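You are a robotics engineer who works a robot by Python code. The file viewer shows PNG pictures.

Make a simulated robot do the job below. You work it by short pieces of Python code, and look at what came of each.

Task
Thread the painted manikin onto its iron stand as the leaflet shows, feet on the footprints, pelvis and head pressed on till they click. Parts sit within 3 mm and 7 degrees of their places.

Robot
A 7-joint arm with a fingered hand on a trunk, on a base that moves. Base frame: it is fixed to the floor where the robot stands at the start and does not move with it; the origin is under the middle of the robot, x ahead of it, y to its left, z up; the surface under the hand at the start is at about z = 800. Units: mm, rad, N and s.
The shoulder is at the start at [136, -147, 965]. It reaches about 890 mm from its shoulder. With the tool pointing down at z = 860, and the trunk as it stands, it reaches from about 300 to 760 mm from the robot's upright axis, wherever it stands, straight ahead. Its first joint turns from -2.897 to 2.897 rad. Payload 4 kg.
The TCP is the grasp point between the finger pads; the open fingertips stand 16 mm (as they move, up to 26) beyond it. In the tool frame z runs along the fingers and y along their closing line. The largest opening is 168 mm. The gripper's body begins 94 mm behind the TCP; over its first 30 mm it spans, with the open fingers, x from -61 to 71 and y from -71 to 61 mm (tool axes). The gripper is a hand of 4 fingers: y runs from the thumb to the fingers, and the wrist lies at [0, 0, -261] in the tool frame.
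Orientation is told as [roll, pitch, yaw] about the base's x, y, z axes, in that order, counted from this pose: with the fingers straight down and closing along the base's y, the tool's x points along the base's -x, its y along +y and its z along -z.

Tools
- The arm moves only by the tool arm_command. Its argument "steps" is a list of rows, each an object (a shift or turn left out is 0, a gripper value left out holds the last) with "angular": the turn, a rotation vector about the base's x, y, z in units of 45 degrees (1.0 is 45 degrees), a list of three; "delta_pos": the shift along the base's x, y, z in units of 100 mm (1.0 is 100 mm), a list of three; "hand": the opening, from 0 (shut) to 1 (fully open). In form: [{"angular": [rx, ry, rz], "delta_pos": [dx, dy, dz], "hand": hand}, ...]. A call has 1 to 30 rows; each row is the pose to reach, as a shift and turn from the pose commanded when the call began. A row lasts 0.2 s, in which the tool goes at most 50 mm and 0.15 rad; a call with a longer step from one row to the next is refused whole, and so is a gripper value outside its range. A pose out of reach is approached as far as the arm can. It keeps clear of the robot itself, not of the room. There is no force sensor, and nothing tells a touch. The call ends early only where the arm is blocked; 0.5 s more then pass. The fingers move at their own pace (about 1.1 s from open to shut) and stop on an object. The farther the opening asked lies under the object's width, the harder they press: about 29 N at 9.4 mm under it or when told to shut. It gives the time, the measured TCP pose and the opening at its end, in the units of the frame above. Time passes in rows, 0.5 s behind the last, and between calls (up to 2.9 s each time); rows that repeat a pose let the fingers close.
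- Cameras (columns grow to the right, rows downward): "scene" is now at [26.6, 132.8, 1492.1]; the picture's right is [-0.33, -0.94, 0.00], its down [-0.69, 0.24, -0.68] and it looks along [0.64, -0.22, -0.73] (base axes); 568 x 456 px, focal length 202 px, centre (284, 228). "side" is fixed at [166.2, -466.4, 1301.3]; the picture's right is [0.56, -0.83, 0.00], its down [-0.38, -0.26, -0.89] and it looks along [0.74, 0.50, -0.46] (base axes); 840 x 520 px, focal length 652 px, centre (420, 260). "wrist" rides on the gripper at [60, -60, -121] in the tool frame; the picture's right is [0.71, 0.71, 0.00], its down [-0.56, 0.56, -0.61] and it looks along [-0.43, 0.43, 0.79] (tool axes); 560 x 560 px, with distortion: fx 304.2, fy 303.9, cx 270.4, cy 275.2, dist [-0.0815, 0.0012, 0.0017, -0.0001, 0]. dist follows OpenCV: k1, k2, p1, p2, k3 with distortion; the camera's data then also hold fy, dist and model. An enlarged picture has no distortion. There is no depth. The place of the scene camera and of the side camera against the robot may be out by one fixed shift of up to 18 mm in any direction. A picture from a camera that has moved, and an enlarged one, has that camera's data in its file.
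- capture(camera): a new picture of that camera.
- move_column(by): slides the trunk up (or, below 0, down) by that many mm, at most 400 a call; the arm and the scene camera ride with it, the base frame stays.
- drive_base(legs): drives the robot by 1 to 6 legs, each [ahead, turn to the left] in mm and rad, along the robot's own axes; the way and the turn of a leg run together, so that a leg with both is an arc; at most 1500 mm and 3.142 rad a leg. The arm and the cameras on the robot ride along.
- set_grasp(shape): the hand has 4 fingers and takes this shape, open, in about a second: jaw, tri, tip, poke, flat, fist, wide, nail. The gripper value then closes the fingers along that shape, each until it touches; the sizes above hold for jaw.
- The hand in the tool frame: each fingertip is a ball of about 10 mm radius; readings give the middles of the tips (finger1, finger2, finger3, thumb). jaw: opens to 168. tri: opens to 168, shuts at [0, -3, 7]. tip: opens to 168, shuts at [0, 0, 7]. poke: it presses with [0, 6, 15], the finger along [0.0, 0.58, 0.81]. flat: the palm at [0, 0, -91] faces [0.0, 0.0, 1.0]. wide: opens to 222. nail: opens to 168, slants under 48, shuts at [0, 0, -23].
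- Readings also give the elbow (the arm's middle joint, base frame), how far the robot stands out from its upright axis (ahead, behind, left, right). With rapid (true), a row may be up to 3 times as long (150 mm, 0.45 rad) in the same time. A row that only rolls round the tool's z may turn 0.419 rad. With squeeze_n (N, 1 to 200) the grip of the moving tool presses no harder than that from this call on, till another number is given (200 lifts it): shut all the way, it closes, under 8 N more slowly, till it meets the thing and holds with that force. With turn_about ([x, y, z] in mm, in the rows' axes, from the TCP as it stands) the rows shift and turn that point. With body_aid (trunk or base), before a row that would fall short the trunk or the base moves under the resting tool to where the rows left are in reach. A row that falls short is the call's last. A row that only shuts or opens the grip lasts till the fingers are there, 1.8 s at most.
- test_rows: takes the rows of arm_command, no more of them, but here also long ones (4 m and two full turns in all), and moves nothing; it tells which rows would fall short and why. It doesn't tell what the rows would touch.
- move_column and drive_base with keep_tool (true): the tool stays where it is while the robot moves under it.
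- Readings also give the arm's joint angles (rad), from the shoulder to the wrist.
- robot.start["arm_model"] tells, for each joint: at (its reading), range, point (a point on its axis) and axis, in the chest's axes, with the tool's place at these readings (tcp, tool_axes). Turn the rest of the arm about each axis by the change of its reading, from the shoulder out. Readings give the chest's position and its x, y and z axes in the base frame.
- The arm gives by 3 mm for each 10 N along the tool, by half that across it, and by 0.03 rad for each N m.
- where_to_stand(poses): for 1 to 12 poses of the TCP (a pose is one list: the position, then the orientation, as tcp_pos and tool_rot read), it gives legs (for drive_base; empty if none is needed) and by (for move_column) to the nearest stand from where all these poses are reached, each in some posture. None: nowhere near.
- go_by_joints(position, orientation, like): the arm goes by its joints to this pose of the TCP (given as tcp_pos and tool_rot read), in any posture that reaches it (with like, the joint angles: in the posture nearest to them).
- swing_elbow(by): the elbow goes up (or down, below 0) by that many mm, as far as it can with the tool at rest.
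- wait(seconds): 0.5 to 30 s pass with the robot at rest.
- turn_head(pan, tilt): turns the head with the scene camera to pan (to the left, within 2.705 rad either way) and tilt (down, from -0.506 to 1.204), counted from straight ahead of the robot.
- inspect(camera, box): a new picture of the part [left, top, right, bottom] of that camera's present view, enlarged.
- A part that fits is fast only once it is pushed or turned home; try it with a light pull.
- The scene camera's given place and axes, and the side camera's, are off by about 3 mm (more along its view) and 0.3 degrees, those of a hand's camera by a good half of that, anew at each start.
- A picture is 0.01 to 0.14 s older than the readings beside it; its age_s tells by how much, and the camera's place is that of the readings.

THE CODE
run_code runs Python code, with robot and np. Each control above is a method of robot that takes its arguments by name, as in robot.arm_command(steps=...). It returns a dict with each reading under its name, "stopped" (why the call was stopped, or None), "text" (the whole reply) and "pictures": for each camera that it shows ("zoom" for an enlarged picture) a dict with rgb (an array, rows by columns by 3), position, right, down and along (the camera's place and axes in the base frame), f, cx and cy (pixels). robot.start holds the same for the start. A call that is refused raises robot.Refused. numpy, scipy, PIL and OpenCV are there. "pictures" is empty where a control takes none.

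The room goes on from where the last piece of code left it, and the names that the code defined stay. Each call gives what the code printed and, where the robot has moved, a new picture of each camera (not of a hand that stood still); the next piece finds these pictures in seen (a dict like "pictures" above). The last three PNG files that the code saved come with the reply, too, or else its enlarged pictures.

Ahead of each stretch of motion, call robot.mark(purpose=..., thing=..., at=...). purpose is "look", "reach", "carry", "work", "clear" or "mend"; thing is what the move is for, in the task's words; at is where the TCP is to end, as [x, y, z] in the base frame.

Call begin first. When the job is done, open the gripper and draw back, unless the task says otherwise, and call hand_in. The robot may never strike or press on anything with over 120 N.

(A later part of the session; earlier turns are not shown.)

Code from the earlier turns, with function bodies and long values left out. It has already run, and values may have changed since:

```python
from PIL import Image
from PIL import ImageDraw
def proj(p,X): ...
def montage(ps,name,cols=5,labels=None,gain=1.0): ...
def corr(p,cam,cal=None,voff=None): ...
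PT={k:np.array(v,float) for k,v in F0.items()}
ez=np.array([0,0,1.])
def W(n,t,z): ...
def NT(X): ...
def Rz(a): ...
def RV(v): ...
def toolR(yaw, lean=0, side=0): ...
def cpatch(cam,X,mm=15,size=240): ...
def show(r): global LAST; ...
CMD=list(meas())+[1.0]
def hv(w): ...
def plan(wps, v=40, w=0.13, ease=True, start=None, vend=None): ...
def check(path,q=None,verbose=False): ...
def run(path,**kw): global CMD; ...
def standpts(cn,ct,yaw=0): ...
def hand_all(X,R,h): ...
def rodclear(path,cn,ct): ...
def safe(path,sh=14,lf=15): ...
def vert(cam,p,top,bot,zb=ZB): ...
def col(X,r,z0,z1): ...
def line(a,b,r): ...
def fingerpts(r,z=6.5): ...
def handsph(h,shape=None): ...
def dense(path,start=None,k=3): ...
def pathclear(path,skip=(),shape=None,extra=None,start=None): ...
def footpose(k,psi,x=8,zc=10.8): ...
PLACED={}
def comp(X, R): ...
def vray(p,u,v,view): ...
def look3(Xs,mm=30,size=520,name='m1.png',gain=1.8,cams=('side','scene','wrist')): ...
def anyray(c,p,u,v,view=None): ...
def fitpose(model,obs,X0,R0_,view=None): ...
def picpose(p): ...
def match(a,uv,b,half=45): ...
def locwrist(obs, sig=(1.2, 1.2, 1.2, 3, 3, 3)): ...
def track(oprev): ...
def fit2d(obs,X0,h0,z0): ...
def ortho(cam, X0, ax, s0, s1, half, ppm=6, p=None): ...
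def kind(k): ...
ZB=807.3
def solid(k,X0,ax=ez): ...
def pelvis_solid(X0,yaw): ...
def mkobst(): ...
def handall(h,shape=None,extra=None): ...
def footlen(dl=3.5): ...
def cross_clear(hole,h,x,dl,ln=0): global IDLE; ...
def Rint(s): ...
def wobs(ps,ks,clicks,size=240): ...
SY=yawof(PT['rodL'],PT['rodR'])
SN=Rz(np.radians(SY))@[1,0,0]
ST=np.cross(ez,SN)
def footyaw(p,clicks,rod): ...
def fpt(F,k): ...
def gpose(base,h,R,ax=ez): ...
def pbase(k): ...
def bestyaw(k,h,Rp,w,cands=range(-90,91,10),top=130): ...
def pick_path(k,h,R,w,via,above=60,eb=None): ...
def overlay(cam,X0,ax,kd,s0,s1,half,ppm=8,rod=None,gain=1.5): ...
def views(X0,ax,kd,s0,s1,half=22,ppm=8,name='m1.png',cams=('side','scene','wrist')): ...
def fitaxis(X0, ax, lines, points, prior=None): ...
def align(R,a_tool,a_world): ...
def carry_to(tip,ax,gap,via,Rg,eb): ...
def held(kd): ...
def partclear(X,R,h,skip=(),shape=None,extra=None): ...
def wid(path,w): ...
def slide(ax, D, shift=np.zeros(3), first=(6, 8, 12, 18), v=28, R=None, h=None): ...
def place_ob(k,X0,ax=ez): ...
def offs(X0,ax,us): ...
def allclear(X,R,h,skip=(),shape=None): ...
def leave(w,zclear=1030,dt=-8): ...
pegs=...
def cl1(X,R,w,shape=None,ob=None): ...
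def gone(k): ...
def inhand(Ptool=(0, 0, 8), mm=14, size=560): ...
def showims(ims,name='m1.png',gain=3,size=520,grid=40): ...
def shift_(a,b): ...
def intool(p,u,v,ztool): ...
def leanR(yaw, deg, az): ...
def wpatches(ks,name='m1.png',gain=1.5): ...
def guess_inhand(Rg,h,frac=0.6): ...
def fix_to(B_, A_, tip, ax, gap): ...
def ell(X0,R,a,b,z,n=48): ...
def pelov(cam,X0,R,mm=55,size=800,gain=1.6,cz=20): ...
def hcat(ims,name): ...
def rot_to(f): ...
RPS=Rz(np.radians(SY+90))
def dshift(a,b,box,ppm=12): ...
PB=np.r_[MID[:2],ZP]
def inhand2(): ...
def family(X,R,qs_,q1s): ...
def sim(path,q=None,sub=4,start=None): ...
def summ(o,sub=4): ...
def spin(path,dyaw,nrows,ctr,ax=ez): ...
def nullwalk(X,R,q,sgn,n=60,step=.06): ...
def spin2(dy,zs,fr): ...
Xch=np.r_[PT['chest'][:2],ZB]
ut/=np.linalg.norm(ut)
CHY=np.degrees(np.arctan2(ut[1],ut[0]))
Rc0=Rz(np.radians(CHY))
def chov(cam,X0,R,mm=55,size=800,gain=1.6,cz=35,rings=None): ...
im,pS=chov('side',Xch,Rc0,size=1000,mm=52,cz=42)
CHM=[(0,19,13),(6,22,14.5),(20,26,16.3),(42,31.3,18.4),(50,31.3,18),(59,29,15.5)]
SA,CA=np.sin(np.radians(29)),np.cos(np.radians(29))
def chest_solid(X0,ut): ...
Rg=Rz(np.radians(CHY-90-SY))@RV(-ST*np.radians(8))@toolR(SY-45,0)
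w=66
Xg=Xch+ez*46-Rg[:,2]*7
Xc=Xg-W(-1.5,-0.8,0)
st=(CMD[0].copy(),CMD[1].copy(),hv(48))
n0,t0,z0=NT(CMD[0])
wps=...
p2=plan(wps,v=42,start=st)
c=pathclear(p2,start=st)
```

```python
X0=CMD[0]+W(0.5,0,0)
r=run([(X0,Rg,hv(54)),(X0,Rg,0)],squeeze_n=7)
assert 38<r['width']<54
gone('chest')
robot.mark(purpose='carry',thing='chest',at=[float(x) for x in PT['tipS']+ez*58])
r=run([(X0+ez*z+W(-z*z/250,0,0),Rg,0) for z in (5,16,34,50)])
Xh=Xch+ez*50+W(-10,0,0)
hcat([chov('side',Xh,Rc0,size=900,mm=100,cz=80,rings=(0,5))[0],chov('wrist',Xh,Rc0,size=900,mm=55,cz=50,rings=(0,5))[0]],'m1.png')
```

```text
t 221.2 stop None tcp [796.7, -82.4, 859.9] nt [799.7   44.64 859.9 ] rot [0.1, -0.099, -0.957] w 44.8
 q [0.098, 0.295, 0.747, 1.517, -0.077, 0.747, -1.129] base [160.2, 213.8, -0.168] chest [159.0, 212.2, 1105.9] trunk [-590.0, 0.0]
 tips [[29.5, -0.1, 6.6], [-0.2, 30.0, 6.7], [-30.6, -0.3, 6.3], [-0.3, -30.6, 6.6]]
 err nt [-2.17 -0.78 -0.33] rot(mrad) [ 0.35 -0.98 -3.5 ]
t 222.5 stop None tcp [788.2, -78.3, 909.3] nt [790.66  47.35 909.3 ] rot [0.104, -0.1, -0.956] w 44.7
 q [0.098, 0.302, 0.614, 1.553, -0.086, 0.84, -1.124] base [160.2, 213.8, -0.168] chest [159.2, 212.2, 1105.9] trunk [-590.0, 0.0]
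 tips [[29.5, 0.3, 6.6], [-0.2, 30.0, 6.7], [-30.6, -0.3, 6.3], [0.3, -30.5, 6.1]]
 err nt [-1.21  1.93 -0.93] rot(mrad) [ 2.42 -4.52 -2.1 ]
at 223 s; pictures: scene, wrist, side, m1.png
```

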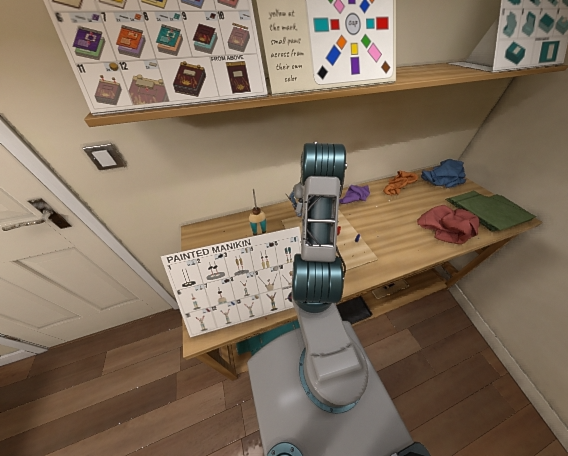

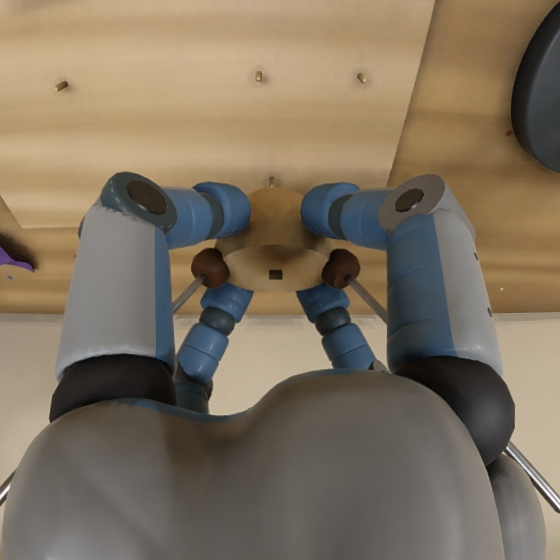

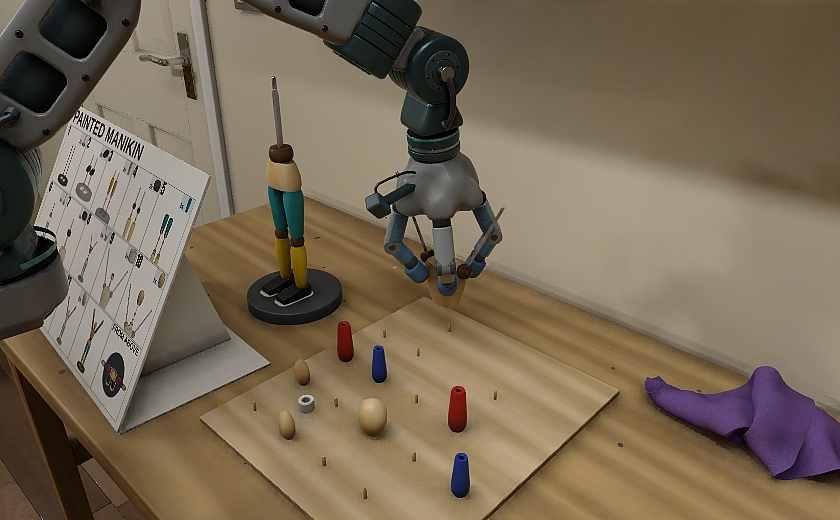

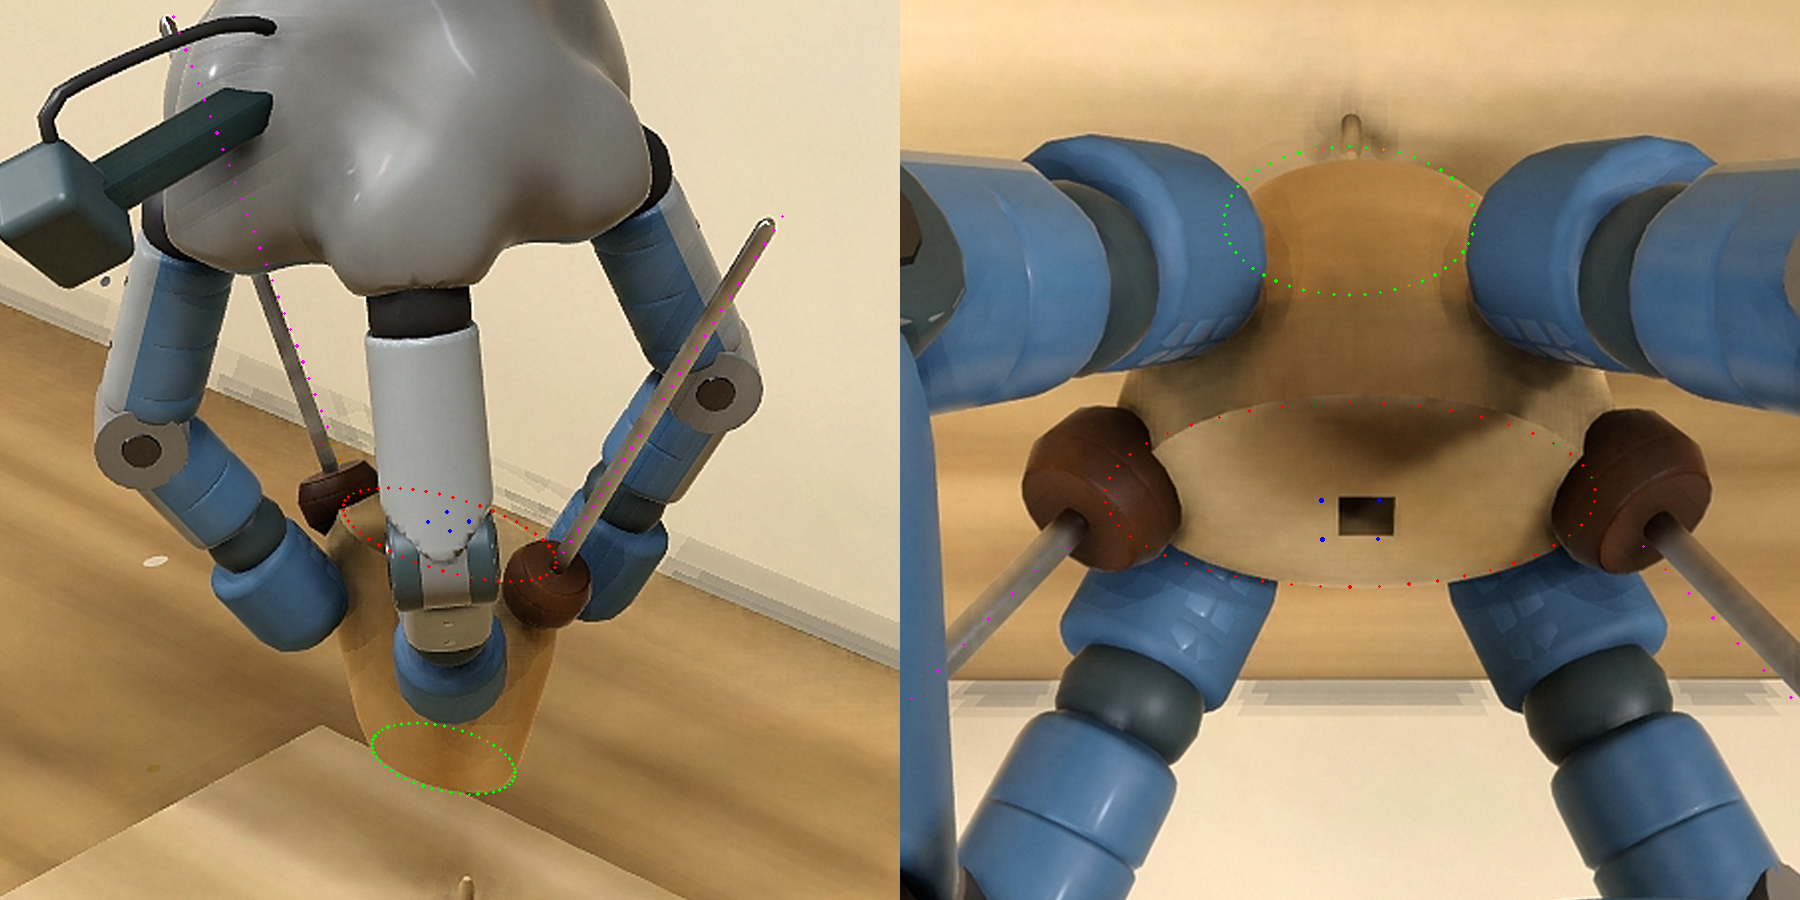

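```python
tilt=RV(-ST*np.radians(1.1));G_=Xch+ez*46
HR=Rg.T@tilt@Rc0;HB=Rg.T@(G_-tilt@ez*46-Xg);HA=HR[:,2];print(HB,np.degrees(np.arccos(-HA[2])))
def chestR(extra): return RV(-ST*np.radians(extra))@RPS@HR.T     # tool attitude for the chest leaning 'extra' deg toward the robot
Rt=chestR(4.5);Xt=PT['tipS']+ez*6.5-Rt@HB;Xc=Xt-W(-1,-0.3,-0.5)
n0,t0,z0=NT(Xc);X0=CMD[0].copy()
wps=[(W(765,55,975),chestR(2),0),(W(722,85,1080),chestR(6),0),(W(n0-4,t0-120,z0-2),chestR(8),0),(W(n0-3,t0-30,z0+7),chestR(6),0),(Xc,Rt,0)]
p2=plan(wps,v=38)
print([np.round(NT(p[0])).tolist() for p in p2])
chs=np.array([list(HB+HR@v[:3])+[v[3]] for v in np.array(chest_solid(np.zeros(3),np.array([1.,0,0])))])
safe(p2,sh=22);c=pathclear(wid(p2[:-1],44),extra=chs,start=(X0,Rg,hv(44)));o_=sim(p2);print(summ(o_),'max q6',max(x[3][5] for x in o_))
```

```text
[ 3.89 -3.93 52.67] 6.900793406151476
[[785.0, 47.0, 928.0], [770.0, 53.0, 962.0], [755.0, 59.0, 997.0], [740.0, 68.0, 1030.0], [726.0, 79.0, 1064.0], [719.0, 93.0, 1098.0], [714.0, 108.0, 1132.0], [710.0, 128.0, 1164.0], [708.0, 159.0, 1186.0], [708.0, 196.0, 1191.0], [709.0, 234.0, 1194.0], [710.0, 264.0, 1191.0], [712.0, 276.0, 1187.0]]
rows 13 shelf 37 leaflet 78 ikerr 0.2 q [-0.38  0.47  0.04  1.39 -0.26  1.51 -0.6 ]
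parts clear 7.6 pelvisp [710, 264, 1191]
shelf 37 hand err 0.2 maxstep 0.15 q5 [-0.49 -0.08] qend [-0.38  0.47  0.04  1.39 -0.25  1.51 -0.6 ] max q6 1.5136049424905937
at 223 s; pictures: none, as the robot has not moved
```

```python
r=run(p2)
Rh=Rt@HR;Xh=PT['tipS']+ez*6.5
hcat([chov('side',Xh,Rh,size=800,mm=50,cz=22,rings=(0,1,3,5))[0],chov('wrist',Xh,Rh,size=800,mm=55,cz=30,rings=(0,5))[0]],'m1.png')
o=views(PT['tipS'],ez,'neck',-30,75,half=36,ppm=7,name='m2.png')
```

```text
t 225.6 stop None tcp [741.1, 161.1, 1187.7] nt [ 706.29  276.28 1187.7 ] rot [0.146, -0.137, -0.995] w 44.4
 q [-0.337, 0.428, 0.009, 1.422, -0.295, 1.511, -0.552] base [160.2, 213.8, -0.168] chest [158.9, 212.2, 1106.4] trunk [-590.0, 0.0]
 tips [[29.5, 0.3, 6.6], [-0.2, 30.0, 6.7], [-30.6, -0.3, 6.3], [0.2, -30.4, 5.9]]
 err nt [-5.69 -0.04  0.58] rot(mrad) [ 4.62 -1.01 -0.67]
at 226 s; pictures: scene, wrist, side, m1.png, m2.png
```

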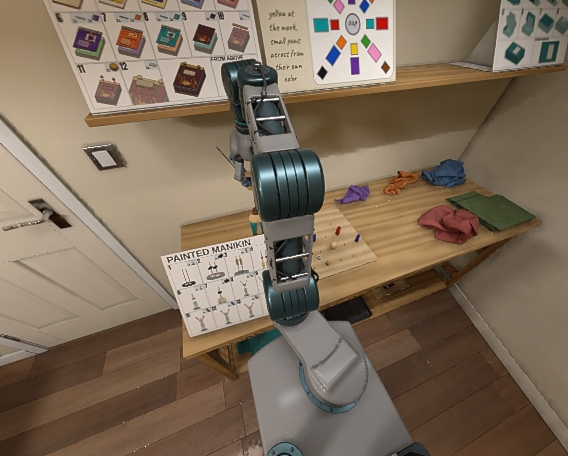

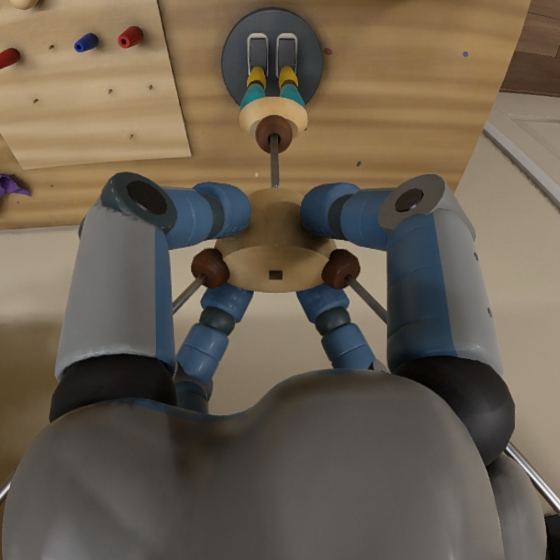

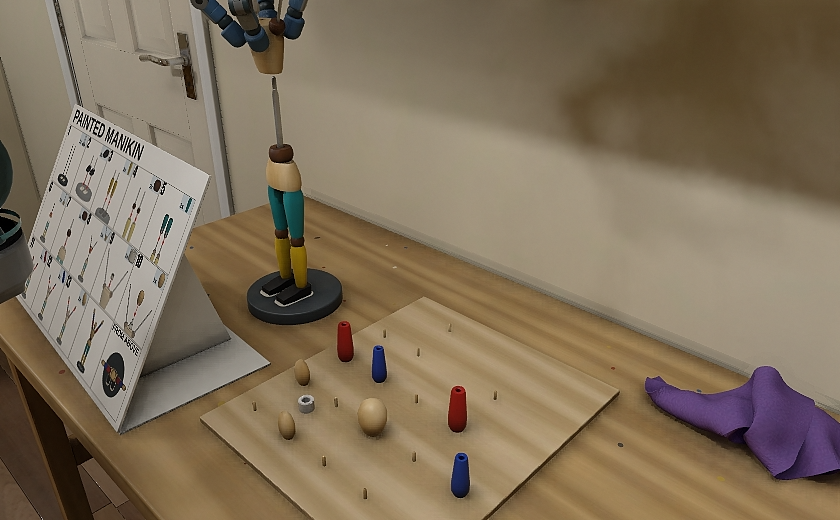

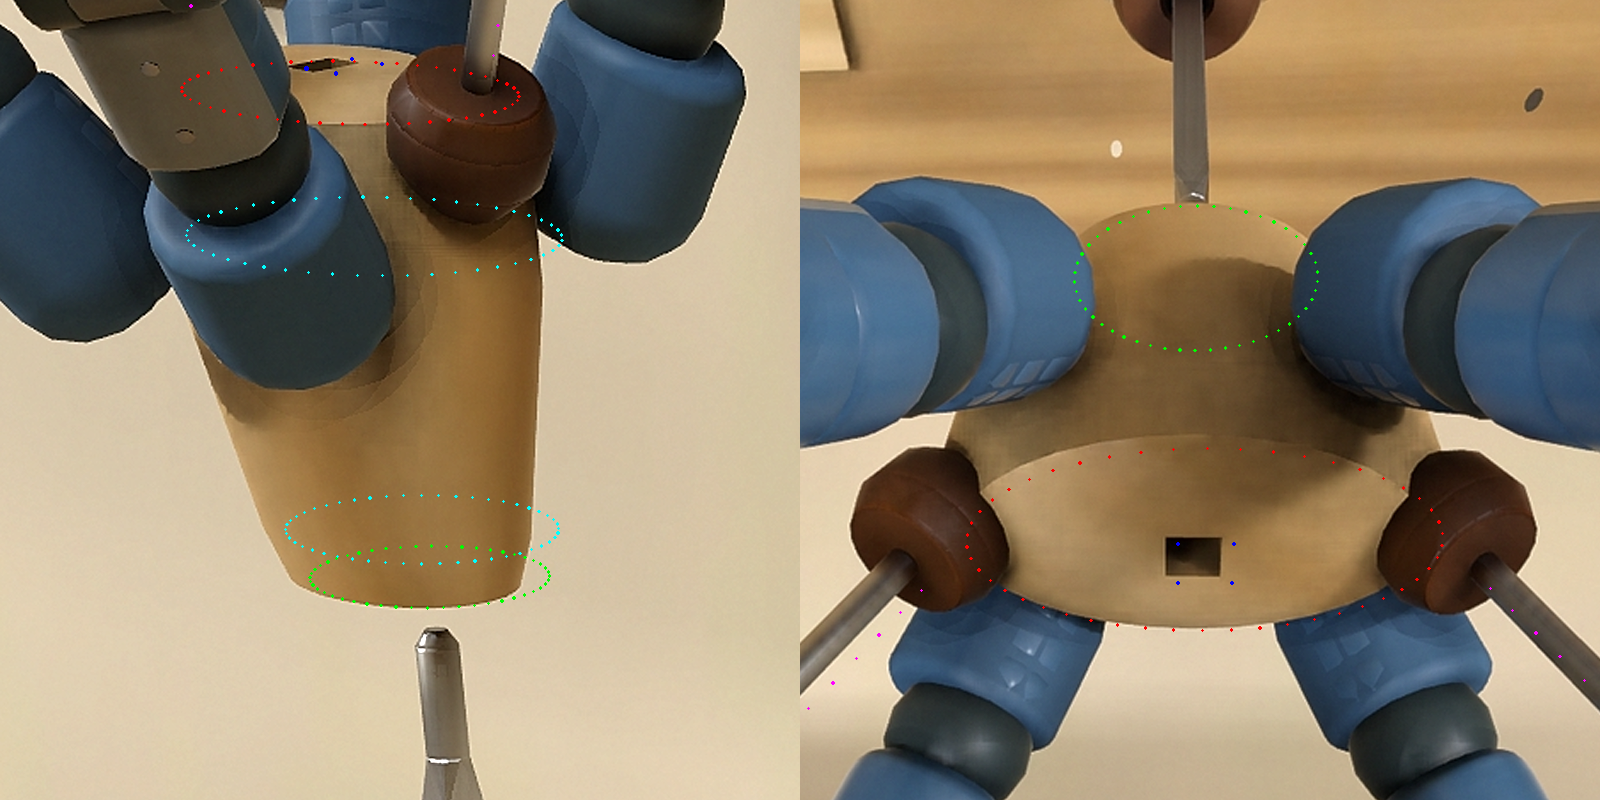

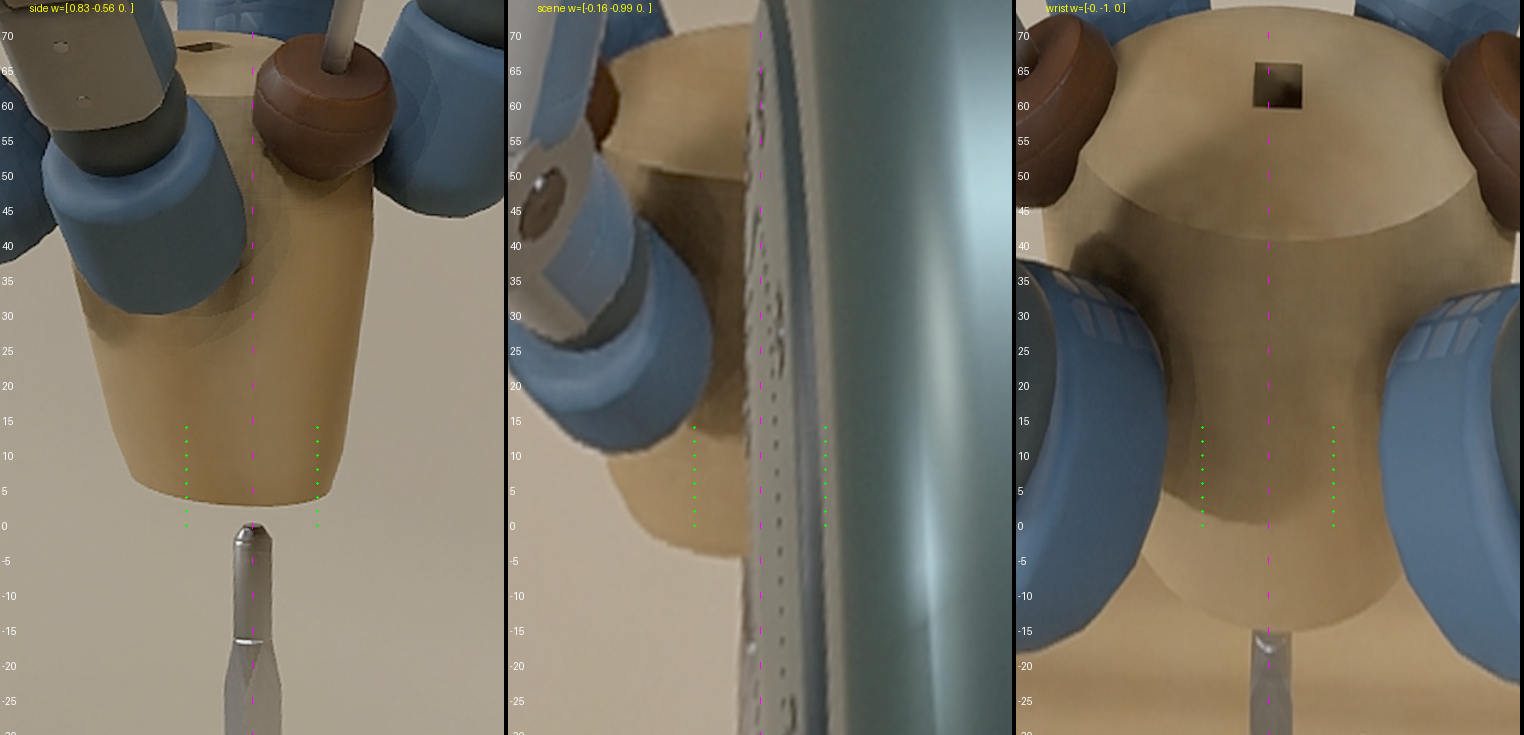

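```python
d=offs(PT['tipS'],ez,dict(side=-3.1,wrist=0.0))
Bc=CMD[0]+CMD[1]@HB      # commanded bottom
Q=RV(-SN*np.radians(0.8));R2=Q@Rt;print('top shift',NT(Q@ez*62))
X2=Bc-d-ez*3-R2@HB
p2=[(X2,R2,0)];print(summ(sim(p2)))
r=run(p2)
o=views(PT['tipS'],ez,'neck',-30,75,half=36,ppm=7,name='m2.png')
```

```text
offset nt [-3.75  0.01  0.  ] res [ 0. -0.  0.]
top shift [ 0.03  0.86 61.99]
Traceback (most recent call last):
  File "code185", line 5, in <module>
    p2=[(X2,R2,0)];print(summ(sim(p2)))
                         ~~~~^^^^^^^^^
  File "code172", line 11, in summ
    return 'shelf %d %s err %.1f maxstep %.2f q5 [%.2f %.2f] qend %s'%(m[0],m[1],max(x[2] for x in o),np.abs(Q[sub:]-Q[:-sub]).max(),Q[:,4].min(),Q[:,4].max(),Q[-1].round(2))
                                                                                                      ~~~~~~~~~~~~~~~~~~~~~~~~~~~~^^
ValueError: zero-size array to reduction operation maximum which has no identity
at 226 s; pictures: none, as the robot has not moved
```

```python
def summ(o,sub=4):
    Q=np.array([np.array(LAST['joint angles'])]*1+[x[3] for x in o]);m=min(o,key=lambda x:x[0])
    return 'shelf %d %s err %.1f maxstep %.2f q5 [%.2f %.2f] q6max %.2f qend %s'%(m[0],m[1],max(x[2] for x in o),np.abs(Q[sub:]-Q[:-sub]).max(),Q[:,4].min(),Q[:,4].max(),Q[:,5].max(),Q[-1].round(2))
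X2=Bc-0.9*d-ez*3-R2@HB
p2=[(X2,R2,0)];print(summ(sim(p2)))
r=run(p2)
o=views(PT['tipS'],ez,'neck',-30,75,half=36,ppm=7,name='m2.png')
```

```text
shelf 38 hand err 0.2 maxstep 0.30 q5 [-0.29 -0.23] q6max 1.52 qend [-0.57  0.73  0.11  1.31 -0.23  1.52 -0.68]
t 226.5 stop None tcp [746.2, 161.2, 1184.1] nt [ 711.31  277.19 1184.1 ] rot [0.133, -0.152, -0.99] w 44.4
 q [-0.562, 0.714, 0.087, 1.342, -0.216, 1.51, -0.695] base [160.2, 213.8, -0.168] chest [159.1, 212.8, 1106.4] trunk [-590.0, 0.0]
 tips [[29.5, 0.3, 6.6], [-0.2, 30.0, 6.7], [-30.6, -0.3, 6.3], [0.2, -30.4, 5.9]]
 err nt [-4.08  0.14 -0.02] rot(mrad) [-1.17 -2.11  2.49]
at 227 s; pictures: scene, wrist, side, m2.png
```

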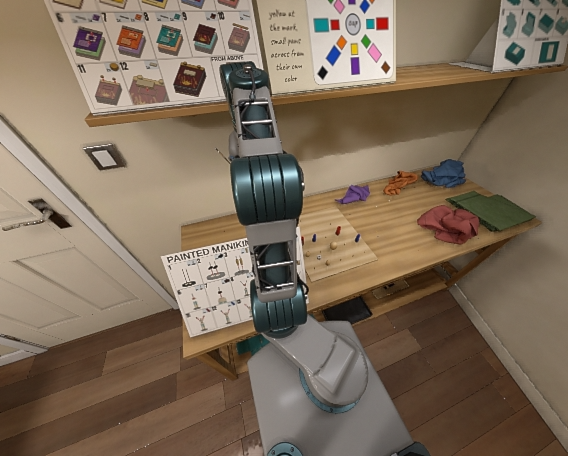

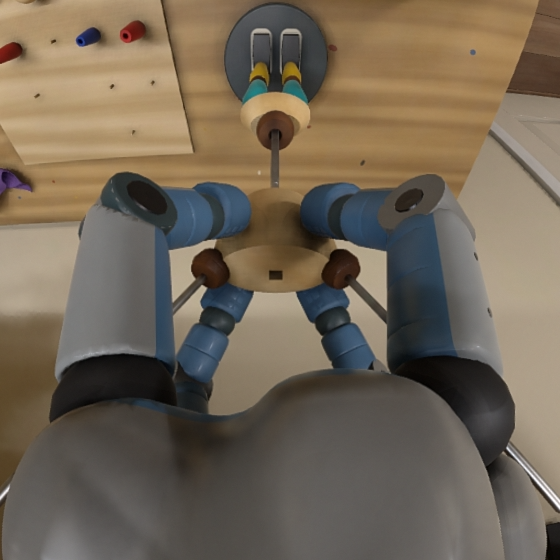

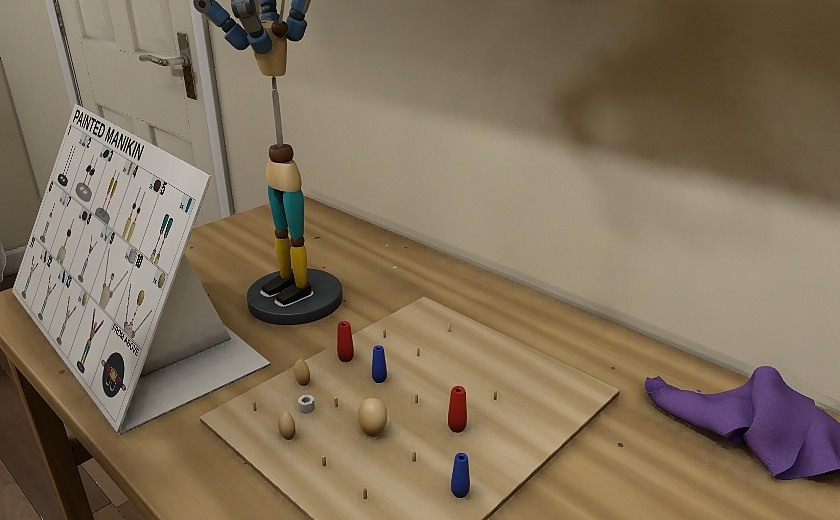

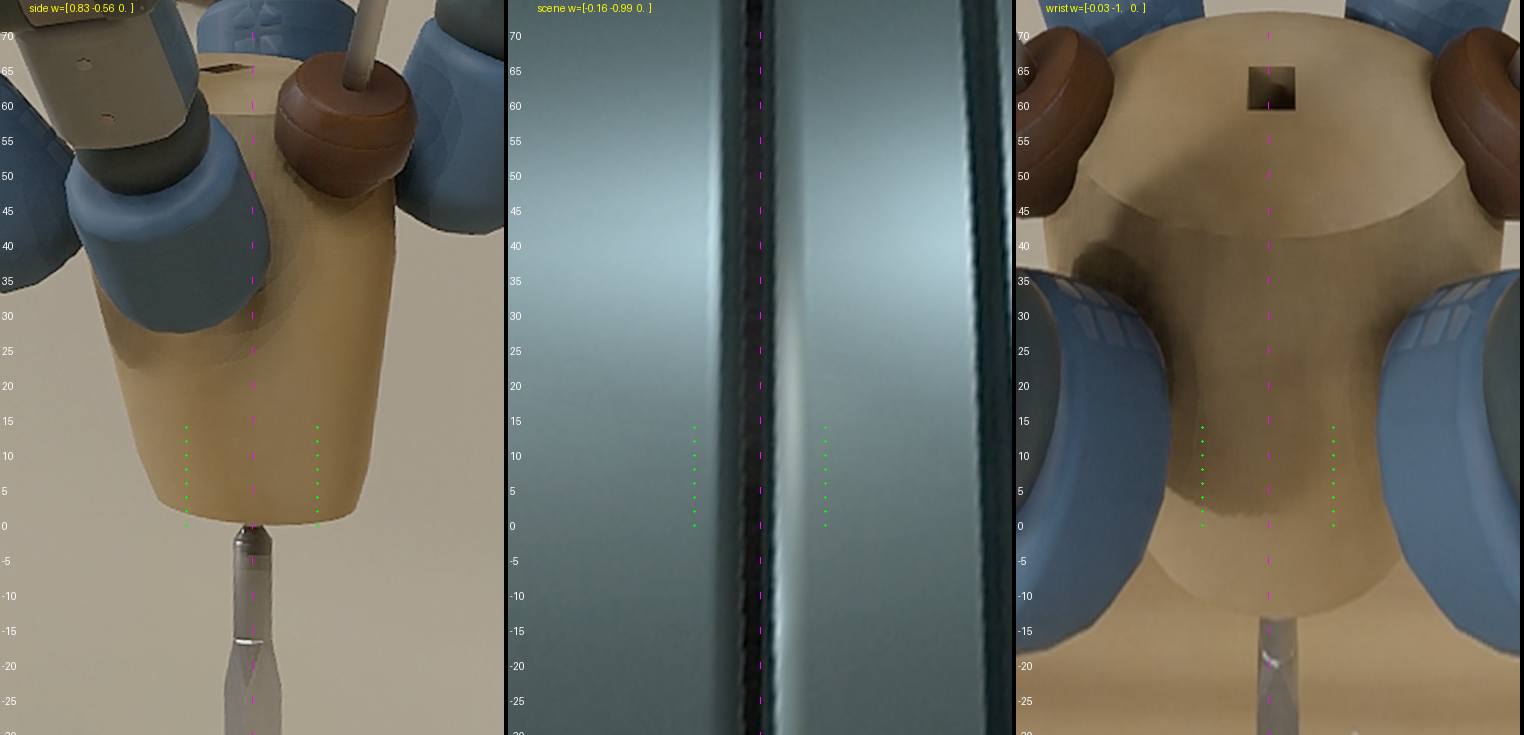

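```python
d=offs(PT['tipS'],ez,dict(side=.5,wrist=-0.6))
Bc=CMD[0]+CMD[1]@HB-0.8*d;R2=CMD[1].copy()
def chestrows(zs,fs,tot=4.5):
    out=[]
    for z,f in zip(zs,fs):
        R=RV(ST*np.radians(tot*f))@R2;out.append((Bc-ez*z-R@HB,R,0))
    return out
zs=[3,7,12,17,22,28,36,50,68,84,92];
for fs in ([0,0,.15,.4,.65,.85,1,1,1,1,1],[0,.1,.3,.55,.8,1,1,1,1,1,1],[0,0,0,.2,.45,.7,.9,1,1,1,1]):
    pth=chestrows(zs,fs);o_=sim(pth);print(summ(o_));print([round(x[3][5],2) for x in o_[3::4]],[round(x[3][0],2) for x in o_[3::4]])
```

```text
offset nt [1.   0.57 0.  ] res [-0.  0.  0.]
shelf 28 j6 err 0.2 maxstep 0.06 q5 [-0.22 -0.02] q6max 1.52 qend [-0.83  1.    0.29  1.4  -0.02  1.34 -0.92]
[np.float64(1.51), np.float64(1.49), np.float64(1.49), np.float64(1.51), np.float64(1.52), np.float64(1.52), np.float64(1.52), np.float64(1.48), np.float64(1.42), np.float64(1.36), np.float64(1.34)] [np.float64(-0.59), np.float64(-0.62), np.float64(-0.64), np.float64(-0.65), np.float64(-0.66), np.float64(-0.69), np.float64(-0.73), np.float64(-0.77), np.float64(-0.8), np.float64(-0.82), np.float64(-0.83)]
shelf 28 hand err 0.2 maxstep 0.09 q5 [-0.22 -0.03] q6max 1.54 qend [-0.88  1.07  0.32  1.36 -0.03  1.35 -0.92]
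[np.float64(1.51), np.float64(1.5), np.float64(1.51), np.float64(1.52), np.float64(1.54), np.float64(1.54), np.float64(1.53), np.float64(1.49), np.float64(1.43), np.float64(1.37), np.float64(1.35)] [np.float64(-0.59), np.float64(-0.61), np.float64(-0.63), np.float64(-0.64), np.float64(-0.65), np.float64(-0.68), np.float64(-0.75), np.float64(-0.81), np.float64(-0.85), np.float64(-0.87), np.float64(-0.88)]
shelf 28 j6 err 0.2 maxstep 0.06 q5 [-0.22 -0.02] q6max 1.51 qend [-0.79  0.96  0.26  1.43 -0.02  1.33 -0.91]
[np.float64(1.51), np.float64(1.49), np.float64(1.48), np.float64(1.48), np.float64(1.5), np.float64(1.51), np.float64(1.5), np.float64(1.47), np.float64(1.41), np.float64(1.35), np.float64(1.33)] [np.float64(-0.59), np.float64(-0.62), np.float64(-0.65), np.float64(-0.66), np.float64(-0.67), np.float64(-0.69), np.float64(-0.71), np.float64(-0.74), np.float64(-0.76), np.float64(-0.78), np.float64(-0.79)]
at 227 s; pictures: none, as the robot has not moved
```

```python
pth=chestrows(zs,[0,0,.15,.4,.65,.85,1,1,1,1,1]);safe(pth,sh=20,lf=20)
robot.mark(purpose='carry',thing='chest onto the square spine',at=[float(x) for x in pth[-1][0]])
r=run(pth[:7])
o=views(PT['tipS']-ez*33,ez,'neck',-40,75,half=36,ppm=7,name='m2.png',cams=('side','wrist'))
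```

```text
rows 11 shelf 28 leaflet 108 ikerr 0.2 q [-0.83  1.01  0.29  1.39 -0.02  1.34 -0.92]
t 228.5 stop None tcp [751.7, 158.1, 1148.9] nt [ 717.23  275.   1148.9 ] rot [0.078, -0.092, -0.988] w 44.7
 q [-0.663, 0.831, 0.211, 1.3, -0.143, 1.508, -0.785] base [160.2, 213.8, -0.168] chest [158.9, 212.4, 1106.4] trunk [-590.0, 0.0]
 tips [[29.5, 0.3, 6.6], [-0.2, 30.0, 6.7], [-30.6, -0.3, 6.3], [0.2, -30.4, 5.9]]
 err nt [-1.5  -1.43  0.56] rot(mrad) [ 3.16  0.18 -2.29]
at 229 s; pictures: scene, wrist, side, m2.png
```

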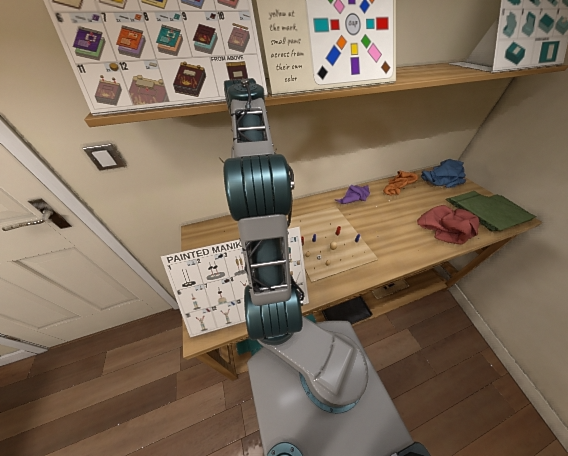

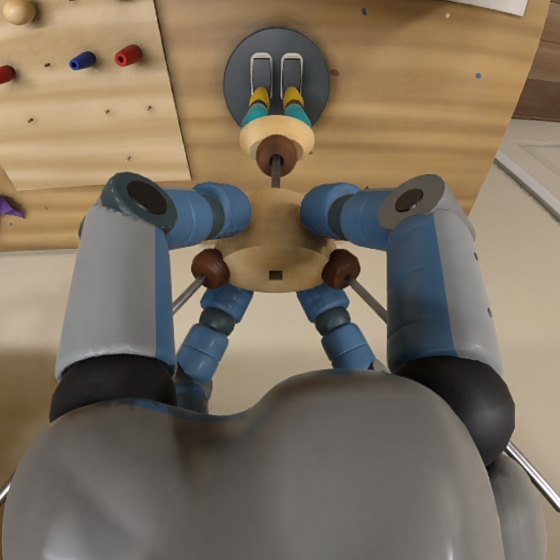

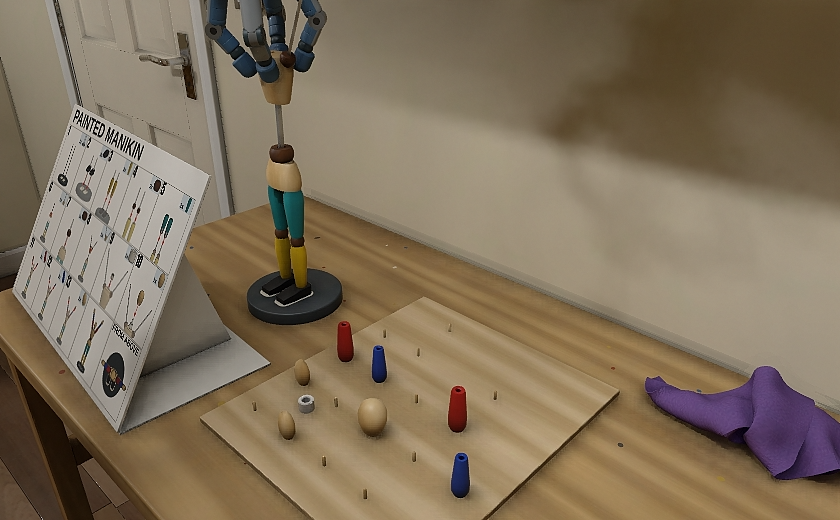

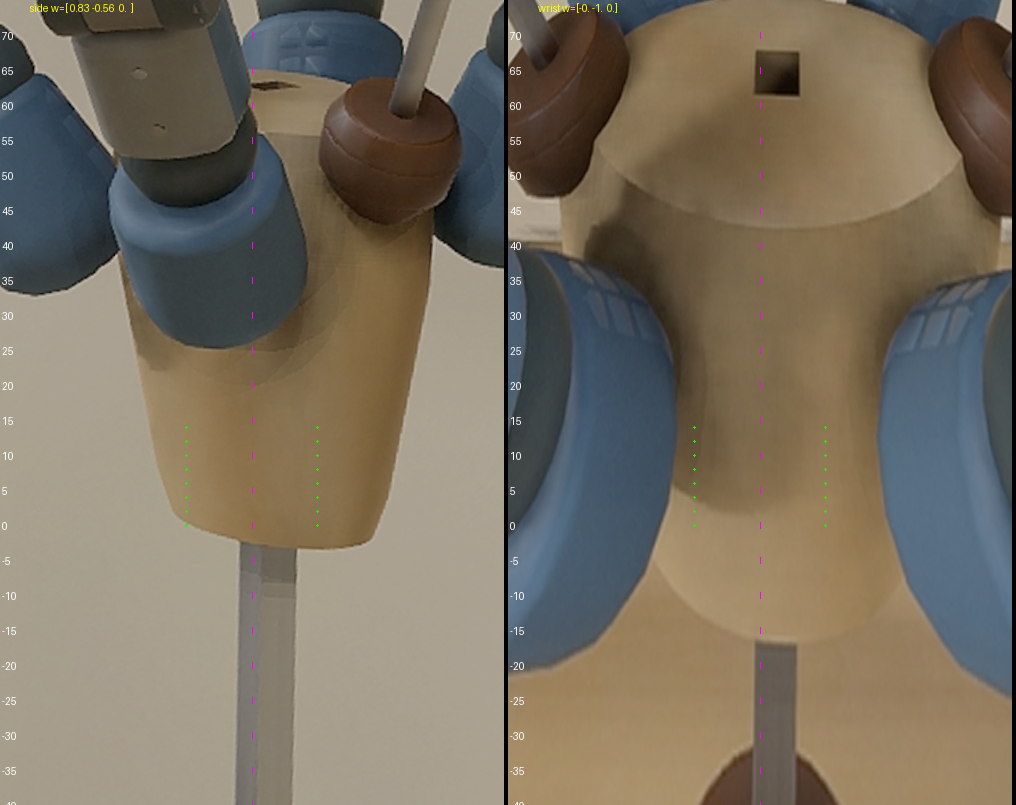

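```python
shf=W(-1.9,1.4,0)
rest=[(pth[6][0]+shf-ez*z,pth[6][1],0) for z in (4,18,36,50,57)]
print(summ(sim(rest)))
r=run(rest)
o=views(PB+ez*54,ez,'neck',-40,100,half=36,ppm=6,name='m2.png',cams=('side','wrist'))
```

```text
shelf 29 brk err 0.2 maxstep 0.10 q5 [-0.14 -0.02] q6max 1.51 qend [-0.81  0.98  0.27  1.43 -0.02  1.33 -0.91]
t 230.1 stop None tcp [751.6, 161.4, 1092.0] nt [ 716.61  278.24 1092.  ] rot [0.078, -0.094, -0.988] w 44.7
 q [-0.883, 1.079, 0.305, 1.381, -0.047, 1.335, -0.908] base [160.2, 213.8, -0.168] chest [159.6, 211.6, 1106.5] trunk [-590.0, 0.0]
 tips [[29.5, 0.3, 6.6], [-0.2, 30.0, 6.7], [-30.6, -0.3, 6.3], [0.2, -30.4, 5.9]]
 err nt [-0.23  0.42  0.66] rot(mrad) [ 1.68 -1.17 -2.29]
at 230 s; pictures: scene, wrist, side, m2.png
```

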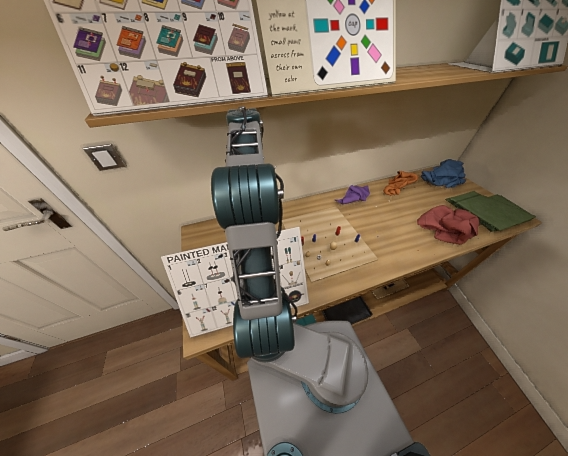

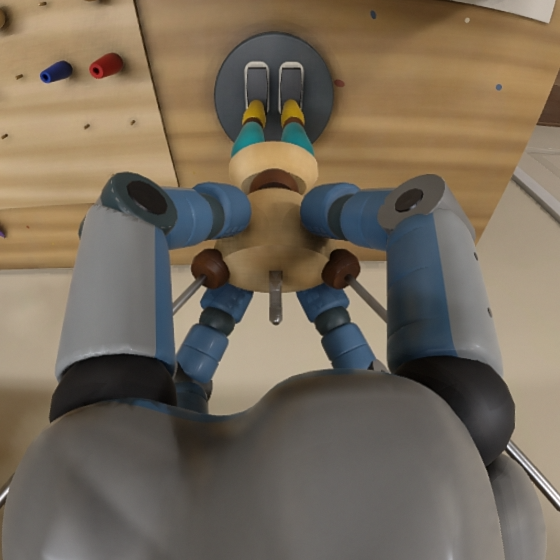

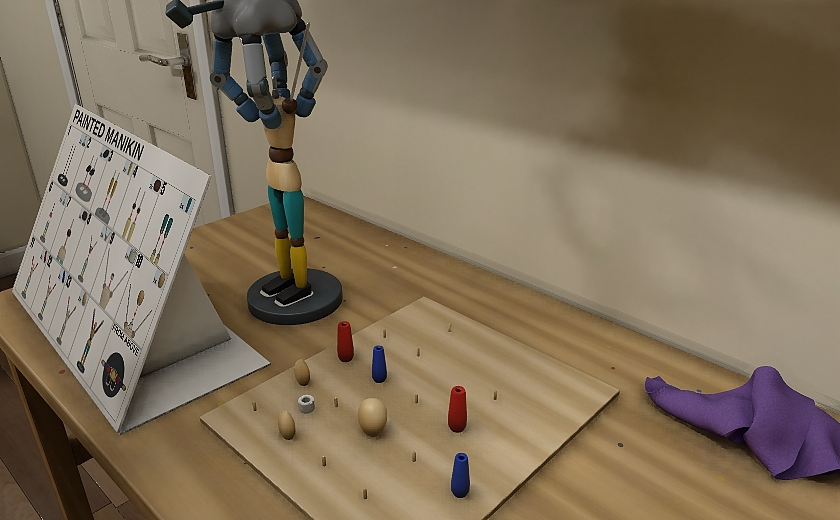

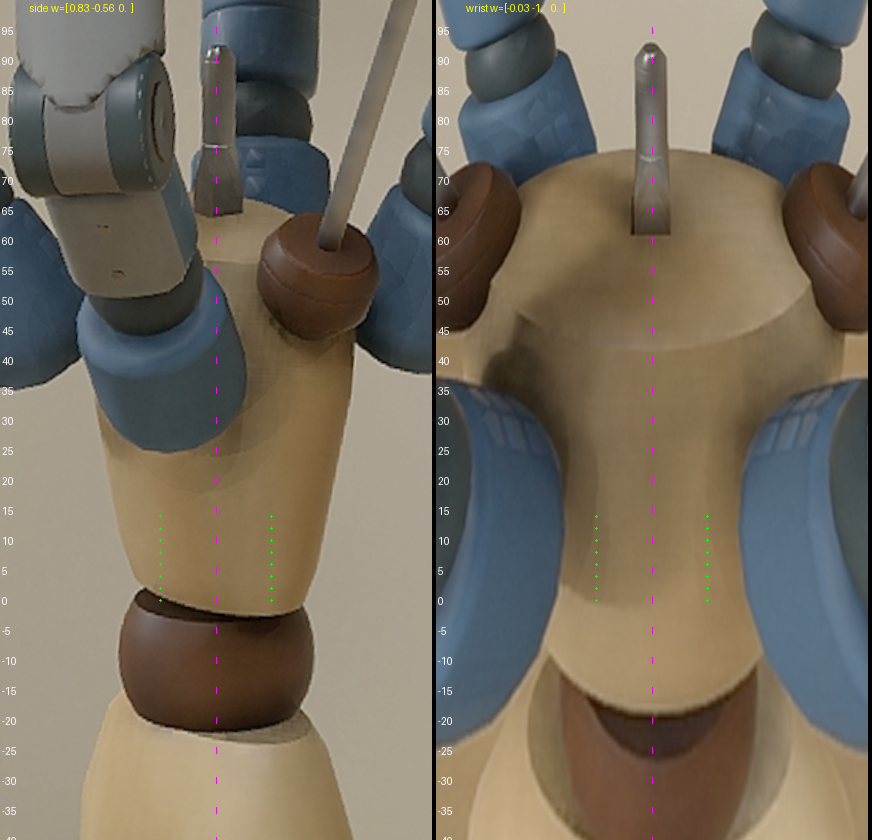

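```python
CB=PB+ez*54;PLACED['chestp']=chest_solid(CB,ST);mkobst()
ks=['neck','head','handR','handL','blueL','redL','redR','blueR']
pp_=[cpatch('side',PT[k],12,240) for k in ks];montage(pp_,'m1.png',4,ks,gain=1.5)
for dp in range(-75,-14,5):
    R=toolR(SY+45+dp,0);X=pbase('neck')+ez*19
    print(dp,allclear(X,R,hv(29),('neck',)))
```

```text
-75 {'handL': (-5.6, 24), 'handR': (5.1, 53), 'pegA': (-3.1, 41)}
-70 {'handL': (-4.9, 24), 'handR': (7.9, 53), 'pegA': (-2.1, 41)}
-65 {'handL': (-3.4, 24), 'handR': (10.4, 54), 'pegA': (-0.7, 41)}
-60 {'handL': (-1.2, 24), 'handR': (10.9, 12), 'pegA': (0.9, 41)}
-55 {'handL': (1.5, 24), 'handR': (8.5, 12), 'pegA': (2.8, 41)}
-50 {'handL': (4.3, 24), 'handR': (5.7, 11), 'pegA': (4.8, 41)}
-45 {'handL': (7.0, 25), 'handR': (3.0, 11), 'pegA': (6.8, 41)}
-40 {'handL': (9.8, 25), 'handR': (0.3, 11), 'pegA': (8.9, 41)}
-35 {'handL': (12.6, 25), 'handR': (-2.4, 10), 'pegA': (10.2, 55)}
-30 {'handR': (-5.2, 10), 'pegA': (8.1, 55)}
-25 {'handL': (11.9, 39), 'handR': (-7.3, 10), 'pegA': (6.1, 55)}
-20 {'handL': (9.1, 39), 'handR': (-8.7, 10), 'pegA': (4.0, 55)}
-15 {'handL': (6.4, 39), 'handR': (-8.9, 10), 'pegA': (2.1, 55)}
at 230 s; pictures: m1.png
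```

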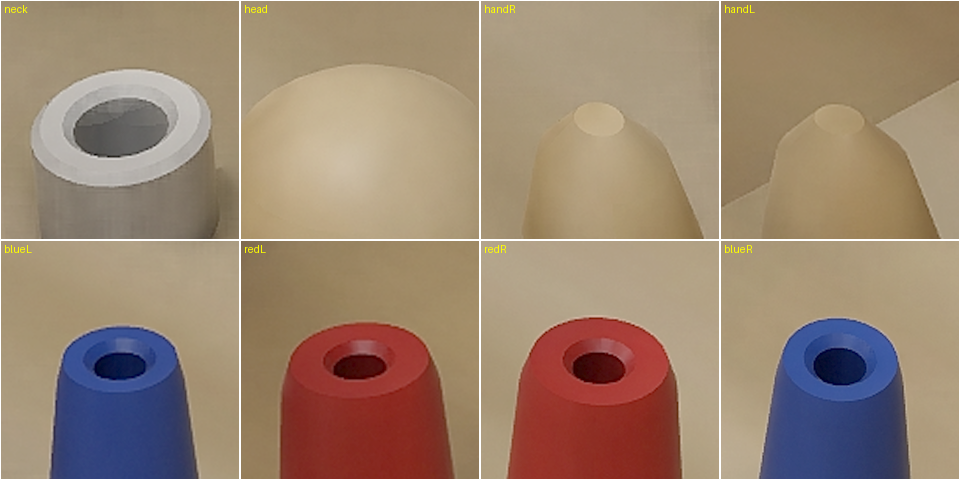

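```python
k='neck';Rg=toolR(SY-4,0);w=30
Xg=pbase(k)+ez*19.0;Xc=Xg-W(-2,-0.5,0)
st=(CMD[0].copy(),CMD[1].copy(),hv(60));n0,t0,z0=NT(CMD[0])
wps=[(W(n0-1,t0-1,1125),toolR(SY-45,11),hv(60)),(W(n0-10,t0-2,1157),toolR(SY-45,14),hv(52)),(W(n0-70,t0-20,1162),toolR(SY-45,14),hv(40)),(W(618,150,1135),toolR(SY-35,11),hv(w)),(W(585,66,1020),toolR(SY-15,4),hv(w)),(Xc+ez*95+W(2,0,0),Rg,hv(w)),(Xc+ez*36,Rg,hv(w))]
p2=plan(wps,v=44,start=st)
print([np.round(NT(p[0])).tolist() for p in p2])
check(p2);c=pathclear(p2,start=st);o_=sim(p2);print(summ(o_));print([round(x[3][0],2) for x in o_[3::4]],[round(x[3][5],2) for x in o_[3::4]])
```

```text
[[716.0, 277.0, 1113.0], [708.0, 276.0, 1156.0], [666.0, 267.0, 1161.0], [637.0, 238.0, 1160.0], [628.0, 196.0, 1150.0], [619.0, 155.0, 1137.0], [608.0, 120.0, 1113.0], [598.0, 92.0, 1080.0], [589.0, 72.0, 1042.0], [581.0, 63.0, 1000.0], [575.0, 60.0, 957.0], [571.0, 59.0, 913.0], [570.0, 59.0, 878.0], [570.0, 59.0, 862.0]]
rows 14 min shelf (46, 'j6') min leaflet (50, 'fing') max ik err 0.1 q end [-0.73  1.54  0.55  1.86 -0.    0.73 -2.29]
parts clear 2.9 chestp [717, 278, 1099]
shelf 34 j6 err 0.2 maxstep 0.30 q5 [-0.64 0.00] q6max 1.37 qend [-0.71  1.52  0.54  1.88 -0.    0.72 -2.29]
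[np.float64(-0.87), np.float64(-0.81), np.float64(-0.83), np.float64(-0.77), np.float64(-0.7), np.float64(-0.65), np.float64(-0.64), np.float64(-0.65), np.float64(-0.67), np.float64(-0.68), np.float64(-0.69), np.float64(-0.7), np.float64(-0.71), np.float64(-0.71)] [np.float64(1.34), np.float64(1.37), np.float64(1.36), np.float64(1.35), np.float64(1.35), np.float64(1.34), np.float64(1.31), np.float64(1.26), np.float64(1.18), np.float64(1.09), np.float64(0.99), np.float64(0.87), np.float64(0.77), np.float64(0.72)]
at 230 s; pictures: none, as the robot has not moved
```

```python
safe(p2,sh=20,lf=20)
robot.mark(purpose='clear',thing='chest',at=[float(x) for x in wps[2][0]])
r=run([st],squeeze_n=10)
robot.mark(purpose='reach',thing='white neck ring',at=[float(x) for x in Xg])
r=run(p2)
ps,ks=wpatches(['neck','handR','handL','blueL','redL','pegE','pegL'])
o=views(PB,ez,'neck',30,225,half=70,ppm=4.5,name='m2.png',cams=('side','scene'))
```

```text
rows 14 shelf 46 leaflet 50 ikerr 0.1 q [-0.73  1.54  0.55  1.86 -0.    0.73 -2.29]
t 231.1 stop None tcp [751.8, 161.6, 1092.4] nt [ 716.78  278.47 1092.4 ] rot [0.08, -0.093, -0.987] w 62.0
 q [-0.881, 1.079, 0.304, 1.379, -0.051, 1.335, -0.906] base [160.2, 213.8, -0.168] chest [159.6, 211.7, 1106.5] trunk [-590.0, 0.0]
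 tips [[39.8, -0.1, 7.1], [0.1, 38.5, 6.2], [-38.7, 0.0, 6.8], [-0.1, -39.9, 5.2]]
 err nt [-0.06  0.64  1.06] rot(mrad) [ 3.77 -1.96 -1.11]
t 234.5 stop None tcp [570.5, -32.1, 862.3] nt [568.4   58.53 862.3 ] rot [0.001, 0.0, -0.27] w 30.0
 q [-0.599, 1.412, 0.48, 1.965, 0.0, 0.698, -2.285] base [160.2, 213.8, -0.168] chest [159.0, 213.3, 1103.8] trunk [-590.0, 0.0]
 tips [[24.4, -0.3, 6.4], [0.7, 24.1, 7.3], [-24.6, 0.3, 6.5], [0.0, -25.1, 6.8]]
 err nt [-1.14 -0.12 -0.  ] rot(mrad) [ 0.99 -0.11 -1.77]
at 235 s; pictures: scene, wrist, side, m1.png, m2.png
```

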